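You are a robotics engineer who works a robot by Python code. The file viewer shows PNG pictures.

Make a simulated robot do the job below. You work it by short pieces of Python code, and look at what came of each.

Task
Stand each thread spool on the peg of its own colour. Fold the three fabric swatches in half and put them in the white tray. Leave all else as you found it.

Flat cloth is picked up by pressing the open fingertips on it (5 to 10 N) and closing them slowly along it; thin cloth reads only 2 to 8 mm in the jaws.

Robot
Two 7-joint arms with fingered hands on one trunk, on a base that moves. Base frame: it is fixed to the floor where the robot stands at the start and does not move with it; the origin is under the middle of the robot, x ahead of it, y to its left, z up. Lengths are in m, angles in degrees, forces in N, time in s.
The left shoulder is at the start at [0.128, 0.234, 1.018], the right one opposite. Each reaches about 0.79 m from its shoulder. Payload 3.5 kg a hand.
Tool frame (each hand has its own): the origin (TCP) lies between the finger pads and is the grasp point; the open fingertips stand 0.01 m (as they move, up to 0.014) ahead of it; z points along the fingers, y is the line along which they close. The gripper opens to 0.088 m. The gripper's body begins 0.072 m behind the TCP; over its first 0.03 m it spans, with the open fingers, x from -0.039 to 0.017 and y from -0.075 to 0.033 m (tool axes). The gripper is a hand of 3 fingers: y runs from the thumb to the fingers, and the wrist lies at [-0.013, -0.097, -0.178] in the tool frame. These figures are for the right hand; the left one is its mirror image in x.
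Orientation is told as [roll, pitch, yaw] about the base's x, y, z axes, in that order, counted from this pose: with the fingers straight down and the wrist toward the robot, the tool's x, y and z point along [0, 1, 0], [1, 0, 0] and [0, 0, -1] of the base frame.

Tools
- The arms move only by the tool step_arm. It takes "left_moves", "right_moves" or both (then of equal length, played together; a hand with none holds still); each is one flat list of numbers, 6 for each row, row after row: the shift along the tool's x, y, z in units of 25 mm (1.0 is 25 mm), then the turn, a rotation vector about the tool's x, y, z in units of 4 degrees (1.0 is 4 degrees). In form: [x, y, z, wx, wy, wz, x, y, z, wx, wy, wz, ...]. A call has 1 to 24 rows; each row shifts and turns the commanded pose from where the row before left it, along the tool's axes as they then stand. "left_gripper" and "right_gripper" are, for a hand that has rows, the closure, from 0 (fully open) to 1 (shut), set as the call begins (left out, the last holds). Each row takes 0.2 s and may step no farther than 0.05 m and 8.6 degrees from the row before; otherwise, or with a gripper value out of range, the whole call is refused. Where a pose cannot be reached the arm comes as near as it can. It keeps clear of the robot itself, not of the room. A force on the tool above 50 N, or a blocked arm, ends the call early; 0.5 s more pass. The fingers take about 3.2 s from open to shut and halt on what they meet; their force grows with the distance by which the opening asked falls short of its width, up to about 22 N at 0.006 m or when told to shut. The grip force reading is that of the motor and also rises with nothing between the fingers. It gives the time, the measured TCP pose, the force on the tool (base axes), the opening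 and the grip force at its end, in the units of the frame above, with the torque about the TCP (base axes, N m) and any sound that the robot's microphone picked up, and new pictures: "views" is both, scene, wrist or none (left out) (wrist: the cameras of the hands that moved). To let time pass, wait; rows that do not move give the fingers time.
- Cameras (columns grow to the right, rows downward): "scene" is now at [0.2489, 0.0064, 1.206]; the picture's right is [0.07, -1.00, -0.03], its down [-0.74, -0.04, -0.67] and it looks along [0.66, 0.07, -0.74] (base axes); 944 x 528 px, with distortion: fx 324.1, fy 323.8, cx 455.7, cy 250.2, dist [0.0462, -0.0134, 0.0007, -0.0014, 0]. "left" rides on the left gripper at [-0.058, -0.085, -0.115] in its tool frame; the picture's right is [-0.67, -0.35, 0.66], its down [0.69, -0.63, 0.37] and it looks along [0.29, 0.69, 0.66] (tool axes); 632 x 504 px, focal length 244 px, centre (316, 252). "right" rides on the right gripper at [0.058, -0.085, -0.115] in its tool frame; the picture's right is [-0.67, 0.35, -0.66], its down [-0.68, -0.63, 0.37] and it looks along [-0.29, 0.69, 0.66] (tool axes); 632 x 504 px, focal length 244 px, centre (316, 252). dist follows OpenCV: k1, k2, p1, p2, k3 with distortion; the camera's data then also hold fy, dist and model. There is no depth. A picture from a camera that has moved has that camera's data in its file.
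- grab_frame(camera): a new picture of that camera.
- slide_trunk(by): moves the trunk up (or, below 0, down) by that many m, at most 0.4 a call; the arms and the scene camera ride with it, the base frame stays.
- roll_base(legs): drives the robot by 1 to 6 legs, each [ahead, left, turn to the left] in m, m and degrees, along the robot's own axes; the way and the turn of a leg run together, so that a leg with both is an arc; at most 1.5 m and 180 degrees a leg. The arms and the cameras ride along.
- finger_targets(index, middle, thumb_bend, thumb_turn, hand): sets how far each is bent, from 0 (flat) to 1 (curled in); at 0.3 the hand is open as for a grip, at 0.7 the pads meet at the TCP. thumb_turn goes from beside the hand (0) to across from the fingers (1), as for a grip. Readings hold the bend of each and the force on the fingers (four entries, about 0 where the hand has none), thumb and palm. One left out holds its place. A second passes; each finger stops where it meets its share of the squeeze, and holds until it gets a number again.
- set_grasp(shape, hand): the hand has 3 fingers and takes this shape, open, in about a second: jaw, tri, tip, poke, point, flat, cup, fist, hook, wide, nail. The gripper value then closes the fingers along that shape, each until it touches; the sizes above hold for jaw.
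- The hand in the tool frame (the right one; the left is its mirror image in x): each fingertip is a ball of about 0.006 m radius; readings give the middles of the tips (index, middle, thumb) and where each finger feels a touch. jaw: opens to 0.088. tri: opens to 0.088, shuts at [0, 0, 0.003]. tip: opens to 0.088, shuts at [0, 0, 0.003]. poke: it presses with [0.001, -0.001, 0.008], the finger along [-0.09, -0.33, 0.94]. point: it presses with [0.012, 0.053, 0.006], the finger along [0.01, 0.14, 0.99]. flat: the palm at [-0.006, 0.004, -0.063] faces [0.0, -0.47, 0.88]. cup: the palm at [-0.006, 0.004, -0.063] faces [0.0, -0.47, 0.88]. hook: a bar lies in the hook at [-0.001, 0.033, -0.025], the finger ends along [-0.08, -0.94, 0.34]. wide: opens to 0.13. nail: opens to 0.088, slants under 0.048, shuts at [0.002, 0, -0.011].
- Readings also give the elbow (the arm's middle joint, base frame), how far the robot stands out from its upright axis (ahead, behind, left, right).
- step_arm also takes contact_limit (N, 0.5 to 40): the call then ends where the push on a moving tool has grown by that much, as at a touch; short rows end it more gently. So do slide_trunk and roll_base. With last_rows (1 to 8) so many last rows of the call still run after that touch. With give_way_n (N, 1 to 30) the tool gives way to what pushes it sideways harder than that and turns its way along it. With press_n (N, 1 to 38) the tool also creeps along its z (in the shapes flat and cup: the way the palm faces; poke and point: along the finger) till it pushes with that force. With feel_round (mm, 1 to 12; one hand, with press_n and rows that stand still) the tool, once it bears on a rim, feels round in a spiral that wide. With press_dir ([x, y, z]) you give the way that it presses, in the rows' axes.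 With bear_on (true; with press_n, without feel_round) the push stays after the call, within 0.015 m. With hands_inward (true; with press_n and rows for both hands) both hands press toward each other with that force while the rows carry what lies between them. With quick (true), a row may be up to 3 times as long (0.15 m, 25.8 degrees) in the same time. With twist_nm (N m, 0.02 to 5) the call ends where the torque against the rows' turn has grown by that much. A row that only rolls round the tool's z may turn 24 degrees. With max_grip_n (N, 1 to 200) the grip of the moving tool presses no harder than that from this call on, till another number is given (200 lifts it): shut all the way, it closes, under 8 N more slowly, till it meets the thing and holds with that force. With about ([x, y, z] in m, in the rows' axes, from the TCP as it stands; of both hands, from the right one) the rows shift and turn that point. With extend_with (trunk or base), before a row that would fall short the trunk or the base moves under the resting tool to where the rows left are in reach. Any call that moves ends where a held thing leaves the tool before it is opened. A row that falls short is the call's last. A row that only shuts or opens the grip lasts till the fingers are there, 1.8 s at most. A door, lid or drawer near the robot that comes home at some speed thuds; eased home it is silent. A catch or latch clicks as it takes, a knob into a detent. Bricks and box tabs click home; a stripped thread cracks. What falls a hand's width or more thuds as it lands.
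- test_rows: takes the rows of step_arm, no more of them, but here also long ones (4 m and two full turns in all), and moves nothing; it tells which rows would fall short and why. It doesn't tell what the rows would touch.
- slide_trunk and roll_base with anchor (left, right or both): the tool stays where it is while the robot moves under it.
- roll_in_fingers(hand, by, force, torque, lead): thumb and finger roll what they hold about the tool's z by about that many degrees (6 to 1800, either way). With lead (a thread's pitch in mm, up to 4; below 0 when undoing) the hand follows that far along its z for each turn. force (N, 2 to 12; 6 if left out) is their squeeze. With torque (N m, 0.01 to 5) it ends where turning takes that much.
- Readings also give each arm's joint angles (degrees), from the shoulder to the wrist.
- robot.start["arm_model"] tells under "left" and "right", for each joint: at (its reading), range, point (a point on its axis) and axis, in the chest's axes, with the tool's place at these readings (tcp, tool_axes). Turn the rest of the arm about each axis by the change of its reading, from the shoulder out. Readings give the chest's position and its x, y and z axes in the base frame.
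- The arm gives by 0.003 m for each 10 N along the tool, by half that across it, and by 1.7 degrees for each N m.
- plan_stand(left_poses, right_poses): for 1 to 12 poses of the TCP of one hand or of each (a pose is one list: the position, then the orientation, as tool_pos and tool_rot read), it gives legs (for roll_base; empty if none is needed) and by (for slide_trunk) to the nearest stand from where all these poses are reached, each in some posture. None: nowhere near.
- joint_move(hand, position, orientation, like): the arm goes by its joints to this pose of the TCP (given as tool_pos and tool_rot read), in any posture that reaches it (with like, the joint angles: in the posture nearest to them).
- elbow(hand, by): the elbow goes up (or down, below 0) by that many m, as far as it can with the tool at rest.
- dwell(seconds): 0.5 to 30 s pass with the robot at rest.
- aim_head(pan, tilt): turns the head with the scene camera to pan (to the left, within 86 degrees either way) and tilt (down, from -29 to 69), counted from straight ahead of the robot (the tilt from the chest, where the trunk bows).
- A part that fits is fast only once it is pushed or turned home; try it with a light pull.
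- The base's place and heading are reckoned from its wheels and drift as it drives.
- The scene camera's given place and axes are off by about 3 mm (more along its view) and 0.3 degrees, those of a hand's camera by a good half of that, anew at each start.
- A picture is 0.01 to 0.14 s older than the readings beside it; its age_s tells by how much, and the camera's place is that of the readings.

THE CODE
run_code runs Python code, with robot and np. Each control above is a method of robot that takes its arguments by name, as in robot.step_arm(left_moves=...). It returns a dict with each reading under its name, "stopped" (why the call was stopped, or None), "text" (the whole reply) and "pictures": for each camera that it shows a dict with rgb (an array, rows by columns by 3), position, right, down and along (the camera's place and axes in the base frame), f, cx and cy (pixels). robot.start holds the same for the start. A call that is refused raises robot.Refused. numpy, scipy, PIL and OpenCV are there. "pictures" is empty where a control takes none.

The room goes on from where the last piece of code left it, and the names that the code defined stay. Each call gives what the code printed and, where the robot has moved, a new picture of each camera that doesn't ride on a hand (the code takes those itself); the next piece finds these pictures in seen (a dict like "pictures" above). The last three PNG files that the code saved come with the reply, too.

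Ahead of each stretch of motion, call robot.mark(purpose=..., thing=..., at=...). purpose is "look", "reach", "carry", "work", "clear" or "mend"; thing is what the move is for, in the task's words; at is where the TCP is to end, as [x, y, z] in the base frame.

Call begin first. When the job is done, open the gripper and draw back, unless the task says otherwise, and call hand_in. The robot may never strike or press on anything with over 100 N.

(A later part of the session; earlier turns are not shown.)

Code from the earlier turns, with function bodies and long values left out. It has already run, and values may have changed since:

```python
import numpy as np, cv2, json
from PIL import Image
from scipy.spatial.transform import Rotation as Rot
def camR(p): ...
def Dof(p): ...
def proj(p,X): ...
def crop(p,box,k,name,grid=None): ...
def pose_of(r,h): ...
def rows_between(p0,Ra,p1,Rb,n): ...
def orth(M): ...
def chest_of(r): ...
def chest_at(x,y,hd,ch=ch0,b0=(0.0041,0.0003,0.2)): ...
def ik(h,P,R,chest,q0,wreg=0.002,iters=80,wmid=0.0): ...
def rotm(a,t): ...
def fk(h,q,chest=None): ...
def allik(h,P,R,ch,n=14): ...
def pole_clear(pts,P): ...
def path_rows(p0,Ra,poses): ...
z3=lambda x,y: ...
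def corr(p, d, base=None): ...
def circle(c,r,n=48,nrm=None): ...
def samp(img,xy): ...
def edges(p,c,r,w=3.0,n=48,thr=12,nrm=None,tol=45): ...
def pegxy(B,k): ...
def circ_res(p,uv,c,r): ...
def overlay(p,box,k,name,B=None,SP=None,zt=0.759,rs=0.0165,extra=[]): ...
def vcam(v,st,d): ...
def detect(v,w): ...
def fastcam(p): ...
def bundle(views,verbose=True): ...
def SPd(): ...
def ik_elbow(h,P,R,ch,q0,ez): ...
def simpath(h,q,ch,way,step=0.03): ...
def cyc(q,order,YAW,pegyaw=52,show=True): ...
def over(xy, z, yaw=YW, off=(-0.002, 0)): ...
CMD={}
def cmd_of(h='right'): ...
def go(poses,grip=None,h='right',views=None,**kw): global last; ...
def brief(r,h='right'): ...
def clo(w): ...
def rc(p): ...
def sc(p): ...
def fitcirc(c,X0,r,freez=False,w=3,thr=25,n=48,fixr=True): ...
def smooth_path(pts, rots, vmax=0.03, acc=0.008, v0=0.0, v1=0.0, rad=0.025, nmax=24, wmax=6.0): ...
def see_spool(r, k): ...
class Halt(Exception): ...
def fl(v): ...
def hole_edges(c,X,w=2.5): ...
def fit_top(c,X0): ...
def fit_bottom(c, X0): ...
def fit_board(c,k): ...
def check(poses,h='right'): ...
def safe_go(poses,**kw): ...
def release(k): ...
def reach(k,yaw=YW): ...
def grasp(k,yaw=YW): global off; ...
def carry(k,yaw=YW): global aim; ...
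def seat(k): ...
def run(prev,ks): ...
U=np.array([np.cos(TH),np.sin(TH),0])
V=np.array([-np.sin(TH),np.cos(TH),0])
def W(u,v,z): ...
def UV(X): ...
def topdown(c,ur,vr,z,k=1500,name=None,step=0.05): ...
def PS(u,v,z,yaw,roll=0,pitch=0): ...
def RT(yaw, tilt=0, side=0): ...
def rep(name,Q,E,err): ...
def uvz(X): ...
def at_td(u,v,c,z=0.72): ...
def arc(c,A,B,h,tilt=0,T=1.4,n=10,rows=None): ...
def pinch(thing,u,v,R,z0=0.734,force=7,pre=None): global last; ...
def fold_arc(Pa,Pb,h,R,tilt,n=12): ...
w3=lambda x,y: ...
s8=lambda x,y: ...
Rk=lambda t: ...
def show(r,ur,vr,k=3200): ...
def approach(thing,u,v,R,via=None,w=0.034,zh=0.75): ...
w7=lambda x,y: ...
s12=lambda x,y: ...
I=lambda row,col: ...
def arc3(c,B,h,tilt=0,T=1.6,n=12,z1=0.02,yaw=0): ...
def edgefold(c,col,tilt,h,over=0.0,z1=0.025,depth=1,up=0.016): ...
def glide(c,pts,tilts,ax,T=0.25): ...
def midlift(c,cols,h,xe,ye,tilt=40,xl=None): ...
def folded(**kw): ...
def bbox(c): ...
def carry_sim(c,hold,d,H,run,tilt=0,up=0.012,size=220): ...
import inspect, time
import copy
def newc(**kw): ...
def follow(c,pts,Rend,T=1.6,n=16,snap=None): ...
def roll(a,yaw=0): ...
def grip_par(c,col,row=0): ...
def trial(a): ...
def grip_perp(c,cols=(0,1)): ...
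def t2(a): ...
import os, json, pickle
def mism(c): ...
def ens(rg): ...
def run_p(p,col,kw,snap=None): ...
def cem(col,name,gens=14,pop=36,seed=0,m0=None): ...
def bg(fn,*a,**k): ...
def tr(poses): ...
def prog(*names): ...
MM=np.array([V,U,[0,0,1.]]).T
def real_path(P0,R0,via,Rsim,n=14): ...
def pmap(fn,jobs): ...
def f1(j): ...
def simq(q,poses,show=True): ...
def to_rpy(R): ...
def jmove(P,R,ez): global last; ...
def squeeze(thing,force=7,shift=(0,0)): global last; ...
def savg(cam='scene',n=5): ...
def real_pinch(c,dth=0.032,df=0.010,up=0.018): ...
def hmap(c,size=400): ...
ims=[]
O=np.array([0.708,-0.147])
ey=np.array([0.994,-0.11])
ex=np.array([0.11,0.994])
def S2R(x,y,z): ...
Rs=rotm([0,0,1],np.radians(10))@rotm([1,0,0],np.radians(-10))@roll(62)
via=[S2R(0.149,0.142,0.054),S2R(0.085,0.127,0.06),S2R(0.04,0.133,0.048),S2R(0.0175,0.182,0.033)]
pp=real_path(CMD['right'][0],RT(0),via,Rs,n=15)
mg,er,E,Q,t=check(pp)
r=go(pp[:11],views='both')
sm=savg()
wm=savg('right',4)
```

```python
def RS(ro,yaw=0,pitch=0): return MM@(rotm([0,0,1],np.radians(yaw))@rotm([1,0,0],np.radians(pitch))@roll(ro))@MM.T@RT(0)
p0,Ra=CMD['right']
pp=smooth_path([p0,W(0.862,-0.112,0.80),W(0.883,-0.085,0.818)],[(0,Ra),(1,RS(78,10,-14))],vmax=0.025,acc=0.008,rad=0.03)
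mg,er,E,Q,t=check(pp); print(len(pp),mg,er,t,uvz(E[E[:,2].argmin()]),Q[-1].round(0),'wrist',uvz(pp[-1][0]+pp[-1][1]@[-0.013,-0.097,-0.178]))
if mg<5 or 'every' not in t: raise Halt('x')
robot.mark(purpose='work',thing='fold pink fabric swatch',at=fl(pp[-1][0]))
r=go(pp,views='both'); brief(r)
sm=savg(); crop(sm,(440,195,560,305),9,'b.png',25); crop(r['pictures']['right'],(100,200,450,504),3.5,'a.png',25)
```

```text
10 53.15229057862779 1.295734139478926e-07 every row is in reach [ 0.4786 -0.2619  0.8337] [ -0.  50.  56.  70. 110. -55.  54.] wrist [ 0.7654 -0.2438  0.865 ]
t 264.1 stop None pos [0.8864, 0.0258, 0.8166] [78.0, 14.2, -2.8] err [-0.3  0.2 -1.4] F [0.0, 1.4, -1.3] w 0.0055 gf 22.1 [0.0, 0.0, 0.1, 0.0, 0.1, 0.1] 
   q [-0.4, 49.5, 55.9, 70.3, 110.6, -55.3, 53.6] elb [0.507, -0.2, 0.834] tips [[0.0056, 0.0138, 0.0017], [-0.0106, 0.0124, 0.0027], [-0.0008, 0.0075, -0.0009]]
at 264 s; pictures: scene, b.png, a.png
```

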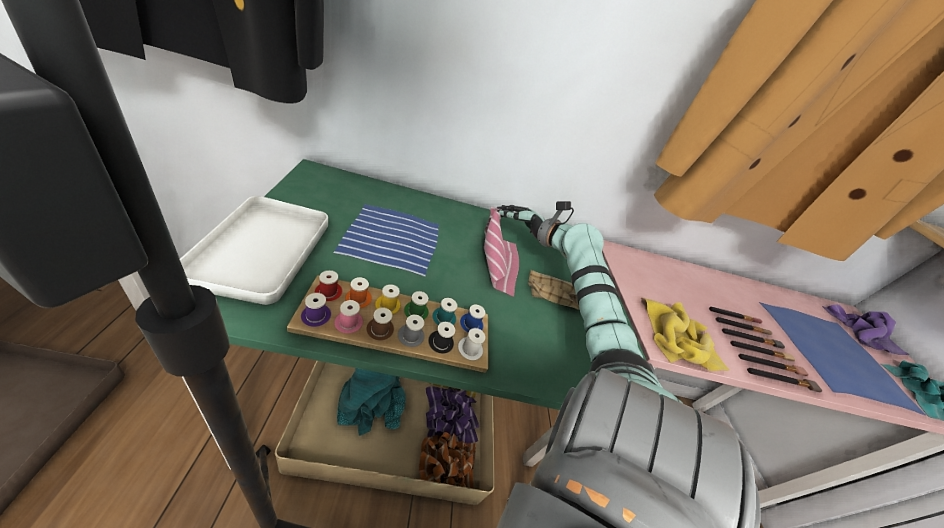

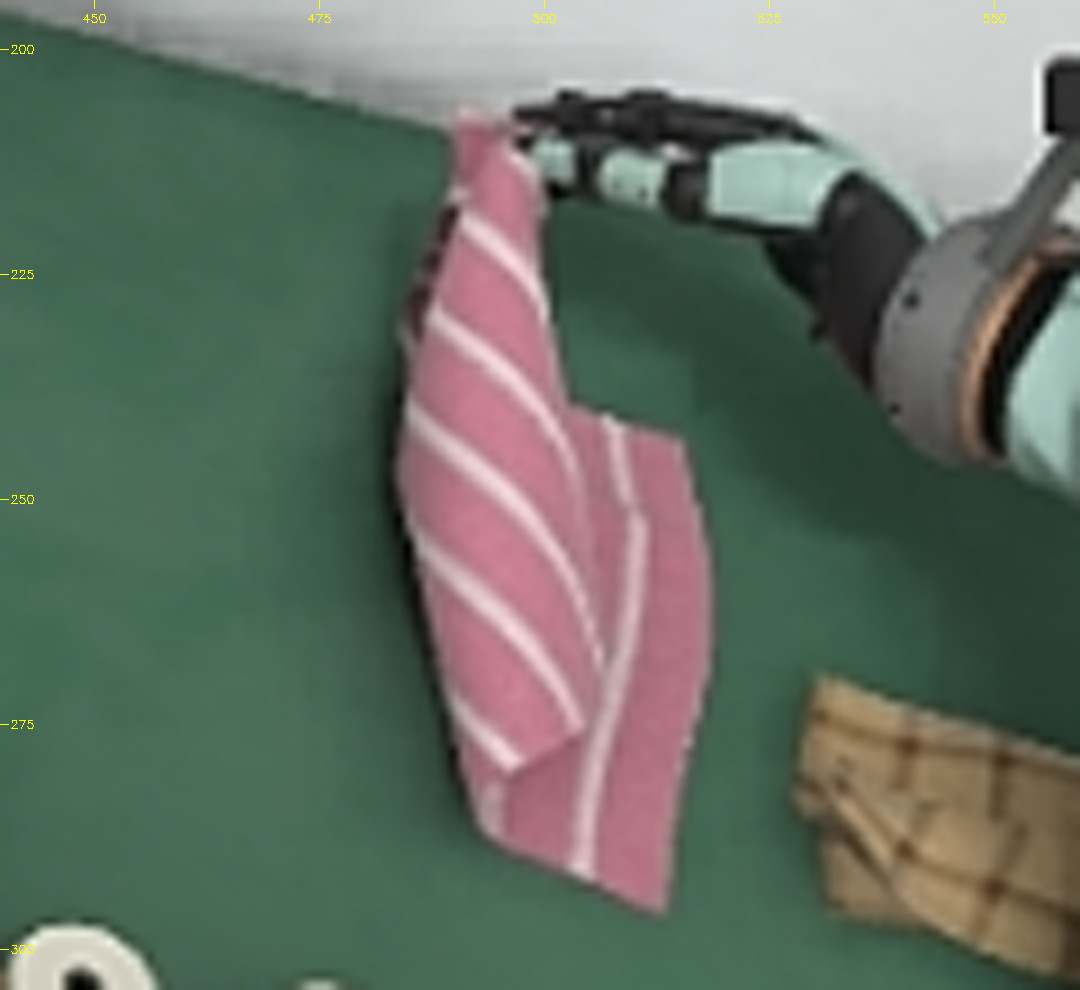

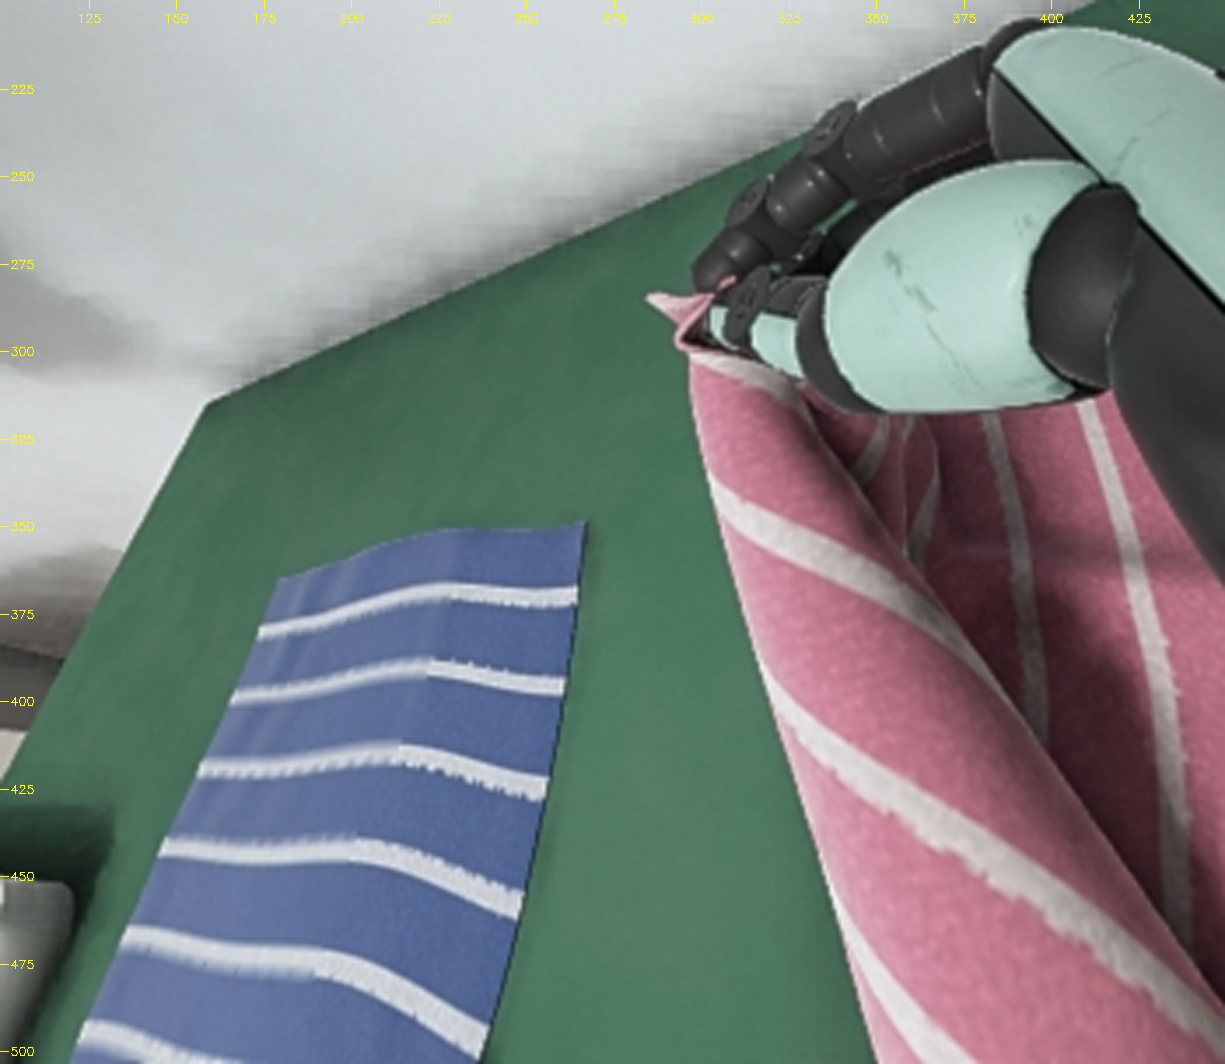

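```python
from scipy.ndimage import map_coordinates
OBS3=sm
def s2w(X,O=(0.711,-0.174)): X=np.asarray(X); return (O[0]+X[...,1:2])*U+(O[1]+X[...,0:1])*V+np.array([0,0,1.])*(0.7195+X[...,2:3])
def w2s(P,O=(0.711,-0.174)): return np.array([P@V-O[1],P@U-O[0],P[2]-0.7195])
def R2s(R): return MM.T@(R@RT(0).T)@MM
def render(Xw,cam,box,k,col=(215,130,155),stripe='x',N=41):
    G=Xw.reshape(9,9,3); g=np.linspace(0,8,N); gi,gj=np.meshgrid(g,g,indexing='ij')
    Gp=np.pad(G,((1,1),(1,1),(0,0)),mode='reflect',reflect_type='odd')
    F=np.stack([0.5*map_coordinates(Gp[...,a],[gi+1,gj+1],order=2,prefilter=False,mode='nearest')+0.5*map_coordinates(Gp[...,a],[gi+1,gj+1],order=1) for a in range(3)],-1)
    Xc=(F-cam['position'])@camR(cam).T; x=Xc[...,0]/Xc[...,2]; y=Xc[...,1]/Xc[...,2]; k1,k2,p1,p2,k3=Dof(cam); r2=x*x+y*y; f=1+k1*r2+k2*r2*r2
    px=np.stack([(x*f*cam['f']+cam['cx']-box[0]+0.5)*k,(y*f*cam['f']+cam['cy']-box[1]+0.5)*k],-1)
    im=np.zeros((int((box[3]-box[1])*k),int((box[2]-box[0])*k),3),np.uint8); im[:]=(70,110,88)
    Cn=(F[:-1,:-1]+F[1:,1:])/2; nr=np.cross(F[1:,1:]-F[:-1,:-1],F[1:,:-1]-F[:-1,1:]); nr/=np.linalg.norm(nr,axis=2,keepdims=True)+1e-12
    dep=np.linalg.norm(Cn-cam['position'],axis=2); sub=(N-1)//8; face=np.sum(nr*(cam['position']-Cn),2)
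    for o in np.argsort(-dep.ravel()):
        i,j=divmod(o,N-1); wh=(i%sub==sub-1) if stripe=='x' else (j%sub==0)
        cc=np.array((230,220,220) if wh else col)*(0.55+0.45*abs(nr[i,j,2]))*(1 if face[i,j]>0 else np.array([0.85,0.95,1.1]))
        cv2.fillConvexPoly(im,(px[[i,i+1,i+1,i],[j,j,j+1,j+1]]*4).astype(np.int32),tuple(int(min(255,a)) for a in cc),shift=2)
    return im
HIST1=real_path(W(0.8793,0.0144,0.7269),RT(0),via,Rs,n=15)[:11]; HIST2=list(pp)
def play(c,poses,dt=0.2,hold=0.3,O=(0.711,-0.174)):
    for P,R in poses: c.move(w2s(P,O),R2s(R),dt)
    if hold: c.move(c.P,t=hold)
def real_pinch(c,P,dth=0.032,df=0.011,extra=True):
    ix=[I(0,0),I(0,1),I(0,2)]
    c.pleat(ix,[],up=0.0); c.P=w2s(P); c.keep(ix); l0=c.loc.copy()
    for t in np.linspace(0,1,21)[1:]:
        a=l0[0]+[0,-df*t,0]; b=l0[2]+[0,dth*t,0]; h=np.sqrt(max(0.025**2-(np.linalg.norm(a-b)/2)**2,0))
        c.loc=np.array([a,(a+b)/2+[0,0,h],b]); c.move(c.P,t=0.04)
    c.move(c.P,t=0.1)
    if extra: c.keep(ix+[I(1,1)])
BOX=(425,200,535,305); SC=sc(sm)
def replay(kw):
    kw=dict(kw); ex_=kw.pop('extra',True); c=newc(**kw); real_pinch(c,W(0.8793,0.0144,0.7299),extra=ex_); o=[render(s2w(c.x),SC,BOX,2.2)]
    play(c,HIST1); o.append(render(s2w(c.x),SC,BOX,2.2)); play(c,HIST2); o.append(render(s2w(c.x),SC,BOX,2.2)); return np.vstack(o)
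t0=time.time()
jobs=[dict(flip=f,ks=ks,bl=bl,mu=0.8,muc=0.6) for f in (True,False) for ks,bl in ((4e4,0.015),(2.5e5,0.015),(2.5e5,0.024))]
res=pmap(replay,jobs); Image.fromarray(np.hstack(res)).save('a.png'); print(time.time()-t0)
```

```text
numpy/_core/_methods.py:51: RuntimeWarning: overflow encountered in reduce
  return umr_sum(a, axis, dtype, out, keepdims, initial, where)
code93:19: RuntimeWarning: invalid value encountered in cast
  cv2.fillConvexPoly(im,(px[[i,i+1,i+1,i],[j,j,j+1,j+1]]*4).astype(np.int32),tuple(int(min(255,a)) for a in cc),shift=2)
numpy/_core/_methods.py:51: RuntimeWarning: overflow encountered in reduce
  return umr_sum(a, axis, dtype, out, keepdims, initial, where)
code93:19: RuntimeWarning: invalid value encountered in cast
  cv2.fillConvexPoly(im,(px[[i,i+1,i+1,i],[j,j,j+1,j+1]]*4).astype(np.int32),tuple(int(min(255,a)) for a in cc),shift=2)
<string>:33: RuntimeWarning: overflow encountered in multiply
<string>:33: RuntimeWarning: overflow encountered in add
<string>:33: RuntimeWarning: overflow encountered in subtract
6.111220359802246
at 264 s; pictures: a.png
```

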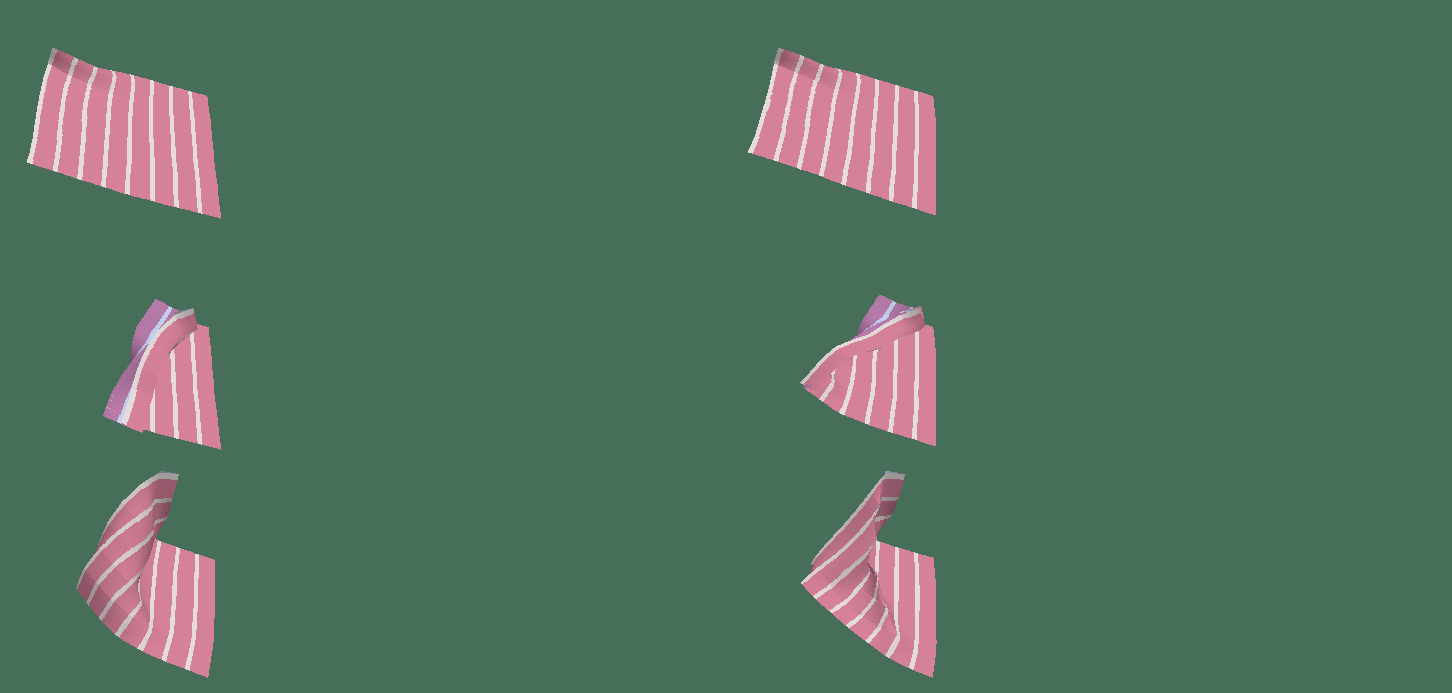

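```python
os.environ['OPENBLAS_NUM_THREADS']='1'
class C2:
    def __init__(s,n=9,L=0.2,bl=0.015,mu=0.8,muc=0.6,diag='T',th=0.003,ks=3e5,kd=1.0,damp=4.0,seed=0,bd=0.0):
        s.n=n; s.mu=mu; s.muc=muc; s.th=th; s.damp=damp; h=L/(n-1); s.h=h; rg=np.random.default_rng(seed)
        i,j=np.meshgrid(np.arange(n),np.arange(n),indexing='ij'); s.x=np.stack([i*h,j*h,0*i],-1).reshape(-1,3).astype(float)
        s.x[:,:2]+=rg.normal(0,0.0002,(n*n,2)); s.rest=s.x.copy(); s.v=np.zeros_like(s.x); T=[]; dg=set()
        for a in range(n-1):
            for b in range(n-1):
                p,q,r_,t=a*n+b,(a+1)*n+b,(a+1)*n+b+1,a*n+b+1
                anti={'T':True,'F':False,'A':(a+b)%2==0,'B':(a+b)%2==1}[diag]
                if anti: T+=[(p,q,t),(q,r_,t)]; dg.add((min(q,t),max(q,t)))
                else: T+=[(p,q,r_),(p,r_,t)]; dg.add((p,r_))
        s.T=np.array(T); E={}
        for t in T:
            for a in range(3): E.setdefault(tuple(sorted((t[a],t[(a+1)%3]))),[]).append(t[(a+2)%3])
        s.E=np.array(list(E)); s.L0=np.linalg.norm(s.x[s.E[:,0]]-s.x[s.E[:,1]],axis=1); s.K=np.array([ks*(kd if e in dg else 1) for e in E]); N=n*n
        s.G=np.zeros((len(E),N)); s.G[np.arange(len(E)),s.E[:,0]]=1; s.G[np.arange(len(E)),s.E[:,1]]=-1; s.GT=np.ascontiguousarray(s.G.T)
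        Q=np.zeros((N,N)); cot=lambda a,b: a@b/np.linalg.norm(np.cross(a,b)); X=s.rest
        for (a,b),o in E.items():
            if len(o)==2:
                e0,e1,e2,e3,e4=X[b]-X[a],X[o[0]]-X[a],X[o[1]]-X[a],X[o[0]]-X[b],X[o[1]]-X[b]
                c1,c2,c3,c4=cot(e0,e1),cot(e0,e2),cot(-e0,e3),cot(-e0,e4); k=np.array([c3+c4,c1+c2,-c1-c3,-c2-c4]); ix=[a,b,o[0],o[1]]
                Q[np.ix_(ix,ix)]+=np.outer(k,k)/h**2
        s.Q=Q*9.81*bl**3/h**2; s.bd=bd
        s.Wp=np.vstack([np.eye(N),0.5*np.abs(s.G)]); inc=np.zeros((len(T),N)); inc[np.arange(len(T))[:,None],s.T]=1
        s.ok=(s.Wp@inc.T)==0; s.Cm=inc/3; s.sgn=np.zeros(s.ok.shape); s.k=0; s.held=np.array([],int); s.floor=None; s.P=np.zeros(3); s.R=np.eye(3); s.loc=np.zeros((0,3)); s.pi=[]
    def geo(s,p,tj):
        A=s.x[s.T[:,0]]; e1=s.x[s.T[:,1]]-A; e2=s.x[s.T[:,2]]-A
        nr=e1[:,[1,2,0]]*e2[:,[2,0,1]]-e1[:,[2,0,1]]*e2[:,[1,2,0]]; nr/=np.sqrt((nr*nr).sum(1))[:,None]
        M=np.linalg.inv(np.stack([e1,e2,nr],2)); q=np.einsum('pij,pj->pi',M[tj],p-A[tj]); return q,nr[tj]
    def pairs(s):
        P=s.Wp@s.x; C=s.Cm@s.x; d2=(P*P).sum(1)[:,None]+(C*C).sum(1)-2*P@C.T
        pi,tj=np.nonzero((d2<(0.85*s.h)**2)&s.ok); old=s.sgn; s.sgn=np.zeros_like(old); s.pi=[]
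        if len(pi):
            q,nr=s.geo(P[pi],tj); m=(q[:,0]>-0.15)&(q[:,1]>-0.15)&(q[:,0]+q[:,1]<1.15)&(abs(q[:,2])<s.th+0.006); pi,tj,q=pi[m],tj[m],q[m]
            sg=np.where((old[pi,tj]!=0)&(q[:,2]*old[pi,tj]>-0.004),old[pi,tj],np.sign(q[:,2])); s.sgn[pi,tj]=sg; s.pi,s.tj,s.sg=pi,tj,sg
    def contacts(s):
        s.J=None
        if len(s.pi):
            q,nr=s.geo(s.Wp[s.pi]@s.x,s.tj); m=(q[:,0]>-0.04)&(q[:,1]>-0.04)&(q[:,0]+q[:,1]<1.04)&(q[:,2]*s.sg<s.th+0.001)
            if m.any():
                q=q[m]; J=s.Wp[s.pi[m]].copy(); J[np.arange(len(q))[:,None],s.T[s.tj[m]]]-=np.stack([1-q[:,0]-q[:,1],q[:,0],q[:,1]],1)
                s.J=J; s.JT=np.ascontiguousarray(J.T); s.nr=nr[m]*s.sg[m,None]; a=np.abs(J); s.wi=1/(a@a.sum(0))
    def step(s,tg=None,dt=0.001):
        if s.k%16==0: s.pairs()
        if s.k%4==0: s.contacts()
        s.k+=1; d=s.G@s.x; l=np.sqrt(np.einsum('ij,ij->i',d,d)); d/=l[:,None]
        f=s.K*(l-s.L0)+40*np.einsum('ij,ij->i',d,s.G@s.v)
        a=-s.GT@(d*f[:,None])-s.Q@(s.x+s.bd*s.v)-s.damp*s.v; a[:,2]-=9.81; v=s.v+a*dt
        if s.J is not None:
            gap=np.einsum('ij,ij->i',s.J@s.x,s.nr)-s.th; rv=s.J@v; vn=np.einsum('ij,ij->i',rv,s.nr)
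            jn=np.maximum(0,-(0.15*np.maximum(gap,-0.003)/dt+0.5*vn))*s.wi*(gap<0); vt=rv-vn[:,None]*s.nr; sp=np.sqrt(np.einsum('ij,ij->i',vt,vt))+1e-9
            v+=s.JT@(jn[:,None]*s.nr-vt*(np.minimum(s.muc*jn,sp*s.wi)/sp)[:,None])
        fz=0.0 if s.floor is None else s.floor(s.x)
        jn=np.maximum(0,np.minimum((fz-s.x[:,2])/dt,0.3)-v[:,2]); v[:,2]+=jn; sp=np.hypot(v[:,0],v[:,1])+1e-12
        v[:,:2]*=np.maximum(0,1-s.mu*jn/sp)[:,None]
        if tg is not None: v[s.held]=(tg-s.x[s.held])/dt
        s.v=v; s.x=s.x+v*dt
    def keep(s,ix): s.held=np.array(ix,int); s.loc=(s.x[s.held]-s.P)@s.R
    def move(s,P,R=None,t=0.2,loc=None):
        P=np.array(P,float); R=s.R if R is None else R; n=max(1,int(round(t*1000))); f=np.arange(1,n+1)/n; loc=s.loc if loc is None else loc
        Rs=Rot.from_rotvec(np.outer(f,Rot.from_matrix(R@s.R.T).as_rotvec())).as_matrix()@s.R
        TG=s.P+f[:,None,None]*(P-s.P)+np.einsum('nij,nkj->nki',Rs,s.loc+f[:,None,None]*(loc-s.loc)); TG[...,2]=np.maximum(TG[...,2],0)
        for i in range(n): s.step(TG[i])
        s.P,s.R,s.loc=P,R,loc
    def settle(s,t=0.3):
        s.held=np.array([],int)
        for i in range(int(t*1000)): s.step()
def pinch2(c,P,ix,dth=0.032,df=0.011,extra=(),R=np.eye(3)):
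    # ix: outer (finger side), apex, inner (thumb side)
    c.P=np.array(P,float); c.R=R; c.keep(ix); l0=c.loc.copy(); e=l0[0]-l0[2]; e/=np.linalg.norm(e); up=R.T@[0,0,1.]
    for t in np.linspace(0,1,13)[1:]**1.5:
        a=l0[0]-e*df*t; b=l0[2]+e*dth*t; h=np.sqrt(max(c.h**2-(np.linalg.norm(a-b)/2)**2,0))
        c.move(c.P,t=0.06,loc=np.array([a,(a+b)/2+up*h,b]))
    c.move(c.P,t=0.1); c.keep(list(ix)+list(extra))
def replay(kw,ret=False):
    kw=dict(kw); ex_=kw.pop('extra',True); c=C2(**kw); pinch2(c,w2s(W(0.8793,0.0144,0.7299)),[I(0,0),I(0,1),I(0,2)],extra=[I(1,1)] if ex_ else []); o=[render(s2w(c.x),SC,BOX,2.2)]
    play(c,HIST1); o.append(render(s2w(c.x),SC,BOX,2.2)); play(c,HIST2); o.append(render(s2w(c.x),SC,BOX,2.2)); return (np.vstack(o),c) if ret else np.vstack(o)
t0=time.time()
jobs=[dict(diag=f,bl=bl) for f in 'TF' for bl in (0.010,0.015,0.022)]
res=pmap(replay,jobs); Image.fromarray(np.hstack(res)).save('a.png'); print(time.time()-t0)
```

```text
4.996264696121216
at 264 s; pictures: a.png
```

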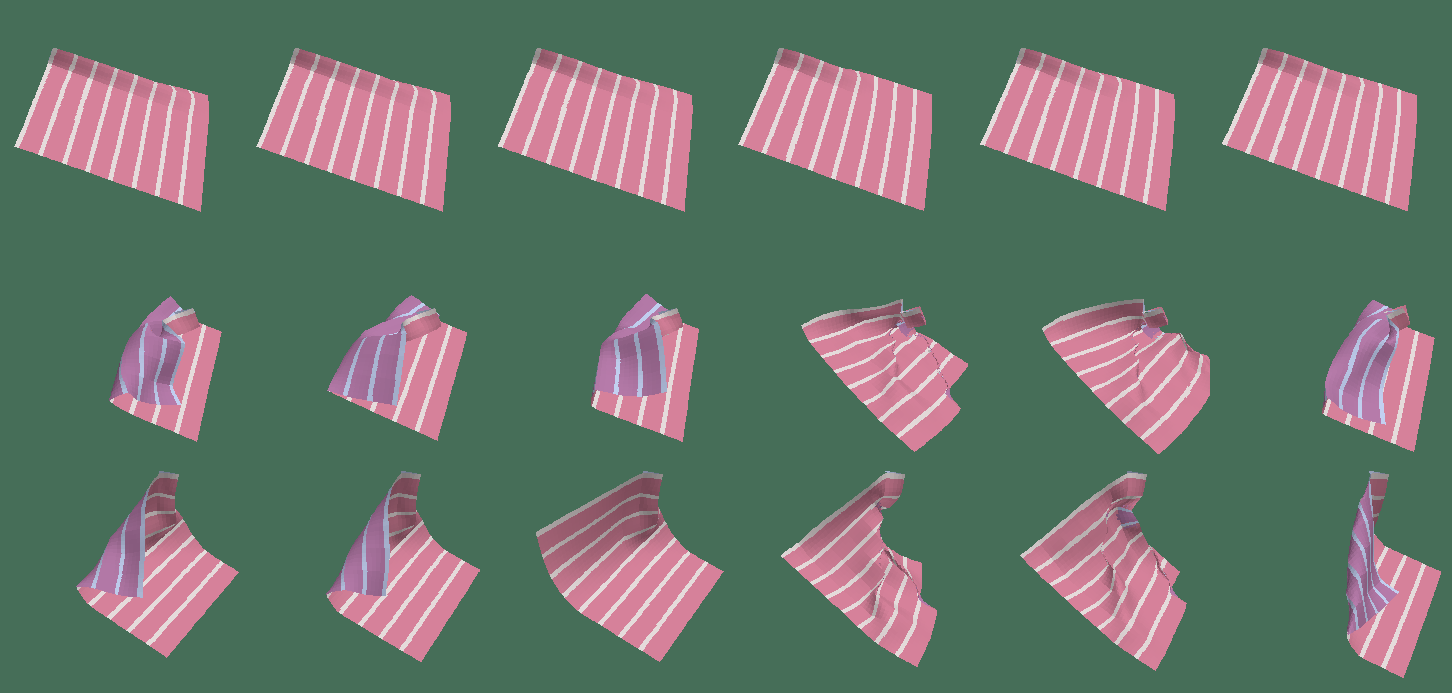

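```python
LM=[{(0,8):(431,267.2),(4,8):(473,281.4),(8,8):(513.4,296),(8,0):(515.4,243.4)},
    {(0,8):(481,285.7),(1,8):(485,281.3),(2,8):(475.4,275),(3,8):(466.3,277.2),(4,8):(473,281),(8,8):(513.4,296),(4,0):(491.3,232.4)},
    {(8,8):(513.4,296),(6,8):(494,287.3),(5,8):(496.4,279.8),(4,8):(504,275.4),(3,8):(506.5,268.4),(8,0):(515.4,243.4)}]
def lmerr(c,k): 
    ix=[I(*a) for a in LM[k]]; return float(np.linalg.norm(proj(SC,s2w(c.x[ix]))-np.array(list(LM[k].values())),axis=1).mean())
HOLD={0:[I(0,0),I(0,1),I(0,2)],1:[I(0,0),I(0,1),I(0,2),I(1,1)],2:[I(0,1),I(1,1)],3:[I(0,0),I(0,1)],4:[I(0,0),I(0,1),I(1,1)],5:[I(0,0),I(0,1),I(1,0)],6:[I(0,1),I(0,2)]}
def replay2(kw,img=False):
    kw=dict(kw); hd=kw.pop('hold'); dth=kw.pop('dth',0.032); c=C2(**kw); pinch2(c,w2s(W(0.8793,0.0144,0.7299)),HOLD[0],dth=dth,df=0.043-dth); c.keep(HOLD[hd]); e=[lmerr(c,0)]; o=[]
    if img: o.append(render(s2w(c.x),SC,BOX,2.2))
    for k,H in ((1,HIST1),(2,HIST2)):
        play(c,H); e.append(lmerr(c,k))
        if img: o.append(render(s2w(c.x),SC,BOX,2.2))
    return (e,np.vstack(o),c) if img else e
def lu(rg,a,b): return float(np.exp(rg.uniform(np.log(a),np.log(b))))
def rsearch(name,seed,n):
    rg=np.random.default_rng(seed)
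    for i in range(n):
        kw=dict(diag=str(rg.choice(list('TTFFAB'))),bl=lu(rg,0.008,0.028),ks=lu(rg,5e4,3e5),kd=lu(rg,0.01,1) if rg.random()<0.6 else 1.0,mu=lu(rg,0.5,2),muc=lu(rg,0.2,1.2),hold=int(rg.integers(7)),seed=int(rg.integers(99)))
        try: e=replay2(kw)
        except Exception: continue
        with open(name,'a') as f: f.write(json.dumps([e,kw])+'\n')
def loadfit(n='fit.txt'):
    L=[json.loads(l) for l in open(n)]; L=[l for l in L if np.isfinite(sum(l[0]))]; L.sort(key=lambda l:sum(l[0])); return L
def pk(kw): return {k:(float('%.3g'%v) if isinstance(v,float) else v) for k,v in kw.items()}
pids=[bg(rsearch,'fit.txt',s_,500) for s_ in (1,2)]
time.sleep(280); L=loadfit(); print(len(L))
for e,kw in L[:15]: print(np.round(e,1),pk(kw))
```

```text
401
[1.8 4.4 3. ] {'diag': 'F', 'bl': 0.0205, 'ks': 140000.0, 'kd': 1.0, 'mu': 1.01, 'muc': 1.13, 'hold': 6, 'seed': 54}
[2.5 4.2 3. ] {'diag': 'F', 'bl': 0.0188, 'ks': 76100.0, 'kd': 1.0, 'mu': 0.988, 'muc': 0.67, 'hold': 0, 'seed': 93}
[2.  5.5 3.3] {'diag': 'F', 'bl': 0.0265, 'ks': 276000.0, 'kd': 1.0, 'mu': 1.27, 'muc': 0.909, 'hold': 2, 'seed': 92}
[1.9 4.7 4.3] {'diag': 'B', 'bl': 0.0125, 'ks': 95300.0, 'kd': 0.834, 'mu': 0.61, 'muc': 0.535, 'hold': 4, 'seed': 64}
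[2.2 5.  3.8] {'diag': 'F', 'bl': 0.0162, 'ks': 100000.0, 'kd': 1.0, 'mu': 1.16, 'muc': 0.936, 'hold': 1, 'seed': 18}
[2.4 5.8 3.3] {'diag': 'B', 'bl': 0.0236, 'ks': 77600.0, 'kd': 1.0, 'mu': 0.87, 'muc': 0.511, 'hold': 6, 'seed': 37}
[1.8 6.8 3. ] {'diag': 'F', 'bl': 0.0178, 'ks': 99500.0, 'kd': 1.0, 'mu': 0.878, 'muc': 0.342, 'hold': 0, 'seed': 80}
[1.9 7.  2.7] {'diag': 'A', 'bl': 0.0215, 'ks': 184000.0, 'kd': 1.0, 'mu': 0.727, 'muc': 0.72, 'hold': 0, 'seed': 23}
[1.8 7.5 2.4] {'diag': 'B', 'bl': 0.0196, 'ks': 168000.0, 'kd': 1.0, 'mu': 1.11, 'muc': 0.821, 'hold': 6, 'seed': 21}
[1.8 4.4 5.6] {'diag': 'A', 'bl': 0.0194, 'ks': 235000.0, 'kd': 0.529, 'mu': 0.911, 'muc': 0.326, 'hold': 6, 'seed': 33}
[1.9 5.4 4.5] {'diag': 'F', 'bl': 0.0219, 'ks': 161000.0, 'kd': 1.0, 'mu': 0.715, 'muc': 0.248, 'hold': 4, 'seed': 3}
[1.9 6.2 3.9] {'diag': 'F', 'bl': 0.011, 'ks': 136000.0, 'kd': 1.0, 'mu': 0.744, 'muc': 0.467, 'hold': 4, 'seed': 59}
[1.9 4.4 6. ] {'diag': 'A', 'bl': 0.0169, 'ks': 259000.0, 'kd': 1.0, 'mu': 1.0, 'muc': 0.23, 'hold': 0, 'seed': 48}
[1.9 5.7 4.9] {'diag': 'F', 'bl': 0.0136, 'ks': 163000.0, 'kd': 1.0, 'mu': 0.816, 'muc': 0.635, 'hold': 1, 'seed': 21}
[1.9 6.3 4.2] {'diag': 'B', 'bl': 0.0116, 'ks': 142000.0, 'kd': 0.738, 'mu': 0.647, 'muc': 0.392, 'hold': 6, 'seed': 97}
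at 264 s; pictures: none, as the robot has not moved
```

```python
time.sleep(200); L=loadfit(); print(len(L))
for e,kw in L[:14]: print(np.round(e,1),pk(kw))
for d in 'TFAB': print(d,[round(sum(l[0]),1) for l in L if l[1]['diag']==d][:8])
res=[replay2(kw,True) for e,kw in L[:5]]
realcol=np.vstack([np.zeros((462,242,3),np.uint8),cv2.resize(OBS3['rgb'][200:305,425:535],(242,231),interpolation=cv2.INTER_CUBIC)])
Image.fromarray(np.hstack([r_[1] for r_ in res]+[realcol])).save('a.png')
```

```text
610
[1.8 4.4 3. ] {'diag': 'F', 'bl': 0.0205, 'ks': 140000.0, 'kd': 1.0, 'mu': 1.01, 'muc': 1.13, 'hold': 6, 'seed': 54}
[2.5 4.2 3. ] {'diag': 'F', 'bl': 0.0188, 'ks': 76100.0, 'kd': 1.0, 'mu': 0.988, 'muc': 0.67, 'hold': 0, 'seed': 93}
[2.5 4.9 3.1] {'diag': 'F', 'bl': 0.0164, 'ks': 156000.0, 'kd': 0.426, 'mu': 1.04, 'muc': 1.04, 'hold': 1, 'seed': 16}
[2.  5.5 3.3] {'diag': 'F', 'bl': 0.0265, 'ks': 276000.0, 'kd': 1.0, 'mu': 1.27, 'muc': 0.909, 'hold': 2, 'seed': 92}
[1.9 4.7 4.3] {'diag': 'B', 'bl': 0.0125, 'ks': 95300.0, 'kd': 0.834, 'mu': 0.61, 'muc': 0.535, 'hold': 4, 'seed': 64}
[2.2 5.  3.8] {'diag': 'F', 'bl': 0.0162, 'ks': 100000.0, 'kd': 1.0, 'mu': 1.16, 'muc': 0.936, 'hold': 1, 'seed': 18}
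[2.4 5.8 3.3] {'diag': 'B', 'bl': 0.0236, 'ks': 77600.0, 'kd': 1.0, 'mu': 0.87, 'muc': 0.511, 'hold': 6, 'seed': 37}
[1.8 5.8 3.9] {'diag': 'F', 'bl': 0.0113, 'ks': 161000.0, 'kd': 1.0, 'mu': 1.2, 'muc': 0.464, 'hold': 4, 'seed': 38}
[2.6 4.4 4.6] {'diag': 'F', 'bl': 0.0107, 'ks': 51300.0, 'kd': 1.0, 'mu': 0.683, 'muc': 0.202, 'hold': 6, 'seed': 37}
[1.8 6.8 3. ] {'diag': 'F', 'bl': 0.0178, 'ks': 99500.0, 'kd': 1.0, 'mu': 0.878, 'muc': 0.342, 'hold': 0, 'seed': 80}
[1.9 7.  2.7] {'diag': 'A', 'bl': 0.0215, 'ks': 184000.0, 'kd': 1.0, 'mu': 0.727, 'muc': 0.72, 'hold': 0, 'seed': 23}
[1.8 7.5 2.4] {'diag': 'B', 'bl': 0.0196, 'ks': 168000.0, 'kd': 1.0, 'mu': 1.11, 'muc': 0.821, 'hold': 6, 'seed': 21}
[1.8 4.4 5.6] {'diag': 'A', 'bl': 0.0194, 'ks': 235000.0, 'kd': 0.529, 'mu': 0.911, 'muc': 0.326, 'hold': 6, 'seed': 33}
[1.9 5.9 3.9] {'diag': 'B', 'bl': 0.0107, 'ks': 72800.0, 'kd': 1.0, 'mu': 0.696, 'muc': 0.487, 'hold': 3, 'seed': 13}
T [12.2, 13.7, 13.7, 14.7, 14.8, 15.8, 17.1, 17.4]
F [9.2, 9.7, 10.5, 10.7, 11.0, 11.6, 11.6, 11.7]
A [11.7, 11.7, 12.3, 12.6, 12.8, 13.1, 13.6, 13.6]
B [10.9, 11.5, 11.7, 11.8, 12.4, 12.5, 12.6, 12.7]
at 264 s; pictures: a.png
```

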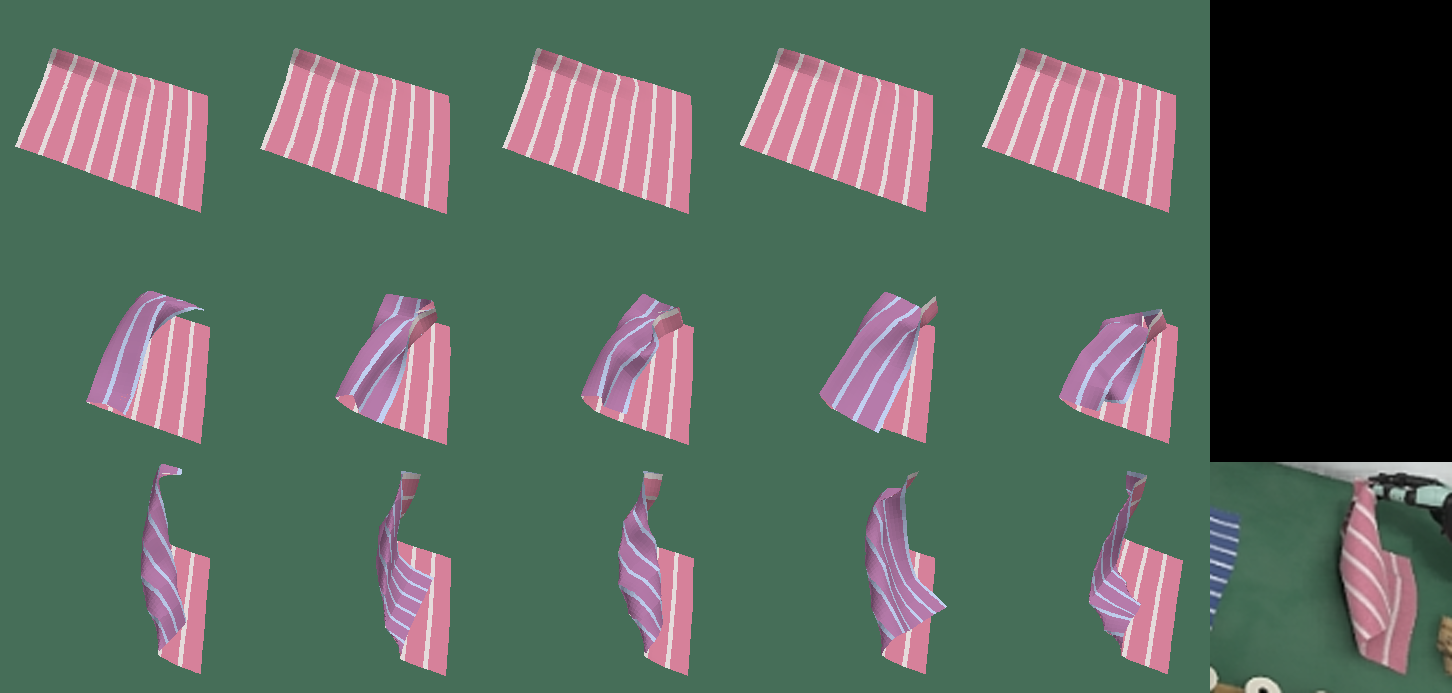

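```python
for p_ in pids:
    try: os.kill(p_,9); os.waitpid(p_,0)
    except Exception: pass
W3=r['pictures']['right']
def classes(rgb):
    a=cv2.GaussianBlur(rgb,(0,0),0.6).astype(float); R_,G_,B_=a[...,0],a[...,1],a[...,2]
    pink=(R_>G_*1.25)&(R_>B_*1.05)&(R_>60)&(B_>G_*1.02); green=(G_>R_*1.2)&(G_>B_*1.08)&(G_<150)
    sil=cv2.morphologyEx(pink.astype(np.uint8),cv2.MORPH_CLOSE,np.ones((5,5) if rgb.shape[1]>700 else (15,15),np.uint8))>0
    return sil,sil|green|((B_>R_*1.3)&(B_>G_*1.2))
VIEWS={1:[(rc(wm),(150,220,420,504),0.4)],2:[(SC,(465,200,530,305),1.0),(rc(W3),(230,260,470,504),0.4)]}; TGT={}
for k,vs_ in VIEWS.items():
    for n_,(cam,b,kk) in enumerate(vs_):
        sil,known=classes(cam['rgb']); sz=(int((b[2]-b[0])*kk),int((b[3]-b[1])*kk)); f=lambda m:cv2.resize(m[b[1]:b[3],b[0]:b[2]].astype(np.float32),sz,interpolation=cv2.INTER_AREA)
        TGT[k,n_]=(f(sil),f(known)>0.6)
def silerr(c,k):
    out=[]
    for n_,(cam,b,kk) in enumerate(VIEWS.get(k,[])):
        px=(proj(cam,s2w(c.x))-b[:2]+0.5)*kk; t,kn=TGT[k,n_]; m=np.zeros(t.shape,np.uint8); px=np.clip(np.nan_to_num(px),-2000,2000)
        for tr_ in c.T: cv2.fillConvexPoly(m,(px[tr_]*4).astype(np.int32),1,shift=2)
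        out.append(float((np.abs(m-t)*kn).sum()/t.sum()))
    return out
Image.fromarray(np.hstack([cv2.resize((t*150+kn*100).astype(np.uint8),(300,400)) for t,kn in TGT.values()])).save('b.png')
def replay3(kw,img=False):
    kw=dict(kw); hd=kw.pop('hold'); dth=kw.pop('dth',0.032); dz=kw.pop('dz',0.0); c=C2(**kw)
    pinch2(c,w2s(W(0.8793,0.0144,0.7299)),HOLD[0],dth=dth,df=0.043-dth); c.P=c.P+[0,0,dz]; c.keep(HOLD[hd]); e=[lmerr(c,0)]; o=[]; se=[]
    for k,H in ((1,HIST1),(2,HIST2)):
        play(c,H); e.append(lmerr(c,k)); se+=silerr(c,k)
        if img: o+=[render(s2w(c.x),SC,BOX,2.2),cv2.resize(render(s2w(c.x),VIEWS[k][-1][0],(170,250,450,504),0.9),(242,220))]
    e=e+[12*x for x in se]
    return (e,np.vstack(o),c) if img else e
def rsearch2(name,seed,n):
    rg=np.random.default_rng(seed)
    for i in range(n):
        L=loadfit(name) if os.path.exists(name) else []
        if len(L)>150 and rg.random()<0.7:
            kw=dict(L[int(rg.integers(25))][1]); kw['seed']=int(rg.integers(99))
            for k,lo,hi in (('bl',0.008,0.032),('ks',4e4,3e5),('kd',0.1,1),('mu',0.5,2),('muc',0.15,1.3)): kw[k]=float(np.clip(kw[k]*np.exp(rg.normal(0,0.15)),lo,hi))
            kw['dz']=float(np.clip(kw['dz']+rg.normal(0,0.002),0,0.014))
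        else: kw=dict(diag=str(rg.choice(list('TFFFAB'))),bl=lu(rg,0.011,0.03),ks=lu(rg,6e4,3e5),kd=1.0,mu=lu(rg,0.7,1.5),muc=lu(rg,0.2,1.2),hold=int(rg.integers(7)),seed=int(rg.integers(99)),dz=float(rg.uniform(0,0.012)))
        try: e=replay3(kw)
        except Exception: continue
        with open(name,'a') as f: f.write(json.dumps([e,kw])+'\n')
pids=[bg(rsearch2,'fit2.txt',s_,450) for s_ in (3,4)]
time.sleep(285); L=loadfit('fit2.txt'); print(len(L))
for e,kw in L[:10]: print(np.round(e,1),pk(kw))
```

```text
276
[2.1 3.8 2.9 1.3 1.1 0.3] {'diag': 'F', 'bl': 0.0155, 'ks': 97400.0, 'kd': 1.0, 'mu': 0.994, 'muc': 0.367, 'hold': 0, 'seed': 46, 'dz': 0.00225}
[2.6 4.1 2.8 1.4 1.4 0.2] {'diag': 'F', 'bl': 0.0199, 'ks': 108000.0, 'kd': 0.766, 'mu': 1.13, 'muc': 0.91, 'hold': 0, 'seed': 58, 'dz': 0.00256}
[2.  4.4 2.7 1.3 1.6 0.5] {'diag': 'F', 'bl': 0.0233, 'ks': 214000.0, 'kd': 0.946, 'mu': 0.812, 'muc': 0.579, 'hold': 0, 'seed': 63, 'dz': 0.00377}
[2.1 4.4 2.8 1.4 1.7 0.4] {'diag': 'F', 'bl': 0.0242, 'ks': 214000.0, 'kd': 1.0, 'mu': 0.729, 'muc': 0.388, 'hold': 0, 'seed': 8, 'dz': 0.00232}
[1.9 5.4 3.3 0.6 1.2 0.6] {'diag': 'B', 'bl': 0.0165, 'ks': 182000.0, 'kd': 1.0, 'mu': 1.07, 'muc': 0.213, 'hold': 6, 'seed': 30, 'dz': 0.00428}
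[1.8 4.3 2.3 2.  1.8 0.7] {'diag': 'B', 'bl': 0.018, 'ks': 162000.0, 'kd': 0.78, 'mu': 1.0, 'muc': 0.174, 'hold': 6, 'seed': 86, 'dz': 0.00693}
[1.9 4.3 3.8 1.2 1.6 0.4] {'diag': 'F', 'bl': 0.0153, 'ks': 127000.0, 'kd': 1.0, 'mu': 0.791, 'muc': 0.57, 'hold': 4, 'seed': 4, 'dz': 0.00563}
[1.9 4.3 3.7 1.2 1.6 0.7] {'diag': 'F', 'bl': 0.016, 'ks': 158000.0, 'kd': 0.898, 'mu': 0.911, 'muc': 0.496, 'hold': 4, 'seed': 59, 'dz': 0.0041}
[2.  4.7 2.5 2.1 1.4 0.7] {'diag': 'F', 'bl': 0.0291, 'ks': 229000.0, 'kd': 1.0, 'mu': 0.917, 'muc': 0.623, 'hold': 6, 'seed': 92, 'dz': 0.000747}
[2.1 5.5 2.7 1.3 0.8 1.2] {'diag': 'F', 'bl': 0.0295, 'ks': 165000.0, 'kd': 0.69, 'mu': 1.29, 'muc': 0.47, 'hold': 1, 'seed': 45, 'dz': 0.00744}
at 264 s; pictures: b.png
```

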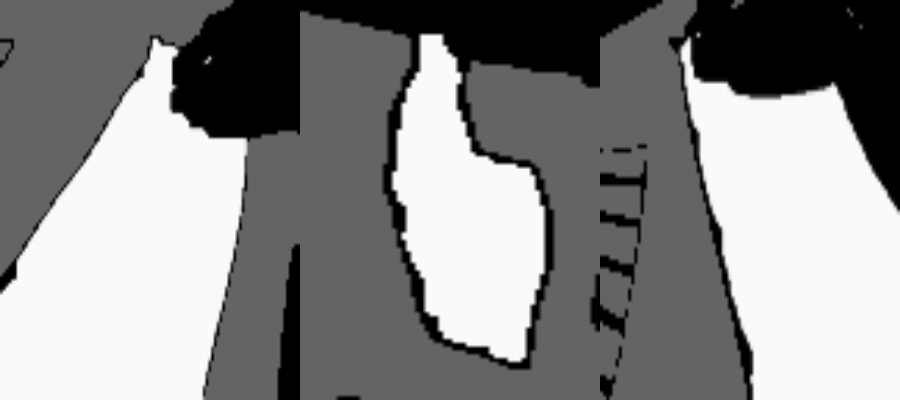

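```python
time.sleep(270); L=loadfit('fit2.txt'); print(len(L))
for e,kw in L[:14]: print(np.round(e,1),pk(kw))
for d in 'TFAB': print(d,[round(sum(l[0]),1) for l in L if l[1]['diag']==d][:8])
res=[replay3(kw,True) for e,kw in L[:5]]
rs=lambda im,b,sz:cv2.resize(im[b[1]:b[3],b[0]:b[2]],sz,interpolation=cv2.INTER_CUBIC)
realcol=np.vstack([np.zeros((231,242,3),np.uint8),rs(wm['rgb'],(170,250,450,504),(242,220)),rs(OBS3['rgb'],BOX,(242,231)),rs(W3['rgb'],(170,250,450,504),(242,220))])
Image.fromarray(np.hstack([r_[1] for r_ in res]+[realcol])).save('a.png')
```

```text
561
[2.1 3.8 2.9 1.3 1.1 0.3] {'diag': 'F', 'bl': 0.0155, 'ks': 97400.0, 'kd': 1.0, 'mu': 0.994, 'muc': 0.367, 'hold': 0, 'seed': 46, 'dz': 0.00225}
[1.9 4.7 2.9 1.  1.1 0.6] {'diag': 'B', 'bl': 0.0195, 'ks': 241000.0, 'kd': 0.943, 'mu': 1.25, 'muc': 0.173, 'hold': 6, 'seed': 58, 'dz': 0.00593}
[1.9 4.8 3.  0.9 0.9 0.8] {'diag': 'B', 'bl': 0.0186, 'ks': 261000.0, 'kd': 1.0, 'mu': 1.37, 'muc': 0.26, 'hold': 6, 'seed': 61, 'dz': 0.00814}
[1.9 4.9 3.  0.8 1.2 0.6] {'diag': 'B', 'bl': 0.0188, 'ks': 218000.0, 'kd': 0.812, 'mu': 1.23, 'muc': 0.192, 'hold': 6, 'seed': 45, 'dz': 0.00474}
[2.1 5.  2.4 1.3 1.2 0.3] {'diag': 'F', 'bl': 0.0193, 'ks': 128000.0, 'kd': 0.935, 'mu': 1.24, 'muc': 0.862, 'hold': 0, 'seed': 38, 'dz': 0.00368}
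[2.6 4.1 2.8 1.4 1.4 0.2] {'diag': 'F', 'bl': 0.0199, 'ks': 108000.0, 'kd': 0.766, 'mu': 1.13, 'muc': 0.91, 'hold': 0, 'seed': 58, 'dz': 0.00256}
[2.  4.4 2.7 1.3 1.6 0.5] {'diag': 'F', 'bl': 0.0233, 'ks': 214000.0, 'kd': 0.946, 'mu': 0.812, 'muc': 0.579, 'hold': 0, 'seed': 63, 'dz': 0.00377}
[1.9 4.5 3.2 0.9 1.2 0.8] {'diag': 'B', 'bl': 0.0181, 'ks': 219000.0, 'kd': 0.621, 'mu': 0.917, 'muc': 0.2, 'hold': 6, 'seed': 58, 'dz': 0.0054}
[1.9 5.5 2.4 1.2 0.8 0.8] {'diag': 'F', 'bl': 0.0184, 'ks': 229000.0, 'kd': 1.0, 'mu': 1.3, 'muc': 0.708, 'hold': 0, 'seed': 85, 'dz': 0.00308}
[1.9 4.8 2.9 0.9 1.2 0.7] {'diag': 'B', 'bl': 0.0187, 'ks': 216000.0, 'kd': 0.957, 'mu': 1.4, 'muc': 0.299, 'hold': 6, 'seed': 92, 'dz': 0.0059}
[1.8 4.  3.3 1.3 1.4 0.8] {'diag': 'F', 'bl': 0.0189, 'ks': 83000.0, 'kd': 1.0, 'mu': 0.656, 'muc': 0.402, 'hold': 0, 'seed': 10, 'dz': 0.00465}
[1.9 4.3 3.  1.4 1.6 0.4] {'diag': 'F', 'bl': 0.026, 'ks': 191000.0, 'kd': 1.0, 'mu': 0.853, 'muc': 0.518, 'hold': 0, 'seed': 88, 'dz': 0.00327}
[2.1 4.4 2.8 1.4 1.7 0.4] {'diag': 'F', 'bl': 0.0242, 'ks': 214000.0, 'kd': 1.0, 'mu': 0.729, 'muc': 0.388, 'hold': 0, 'seed': 8, 'dz': 0.00232}
[1.8 5.3 3.1 0.6 1.  0.8] {'diag': 'B', 'bl': 0.0207, 'ks': 232000.0, 'kd': 0.865, 'mu': 1.49, 'muc': 0.22, 'hold': 6, 'seed': 75, 'dz': 0.00669}
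T [18.6, 19.2, 21.6, 21.9, 23.3, 23.3, 23.4, 24.4]
F [11.4, 12.3, 12.4, 12.4, 12.5, 12.6, 12.6, 12.6]
A [15.1, 15.4, 15.6, 15.9, 17.3, 17.3, 17.9, 18.0]
B [12.2, 12.3, 12.3, 12.5, 12.5, 12.6, 12.7, 12.7]
at 264 s; pictures: a.png
```

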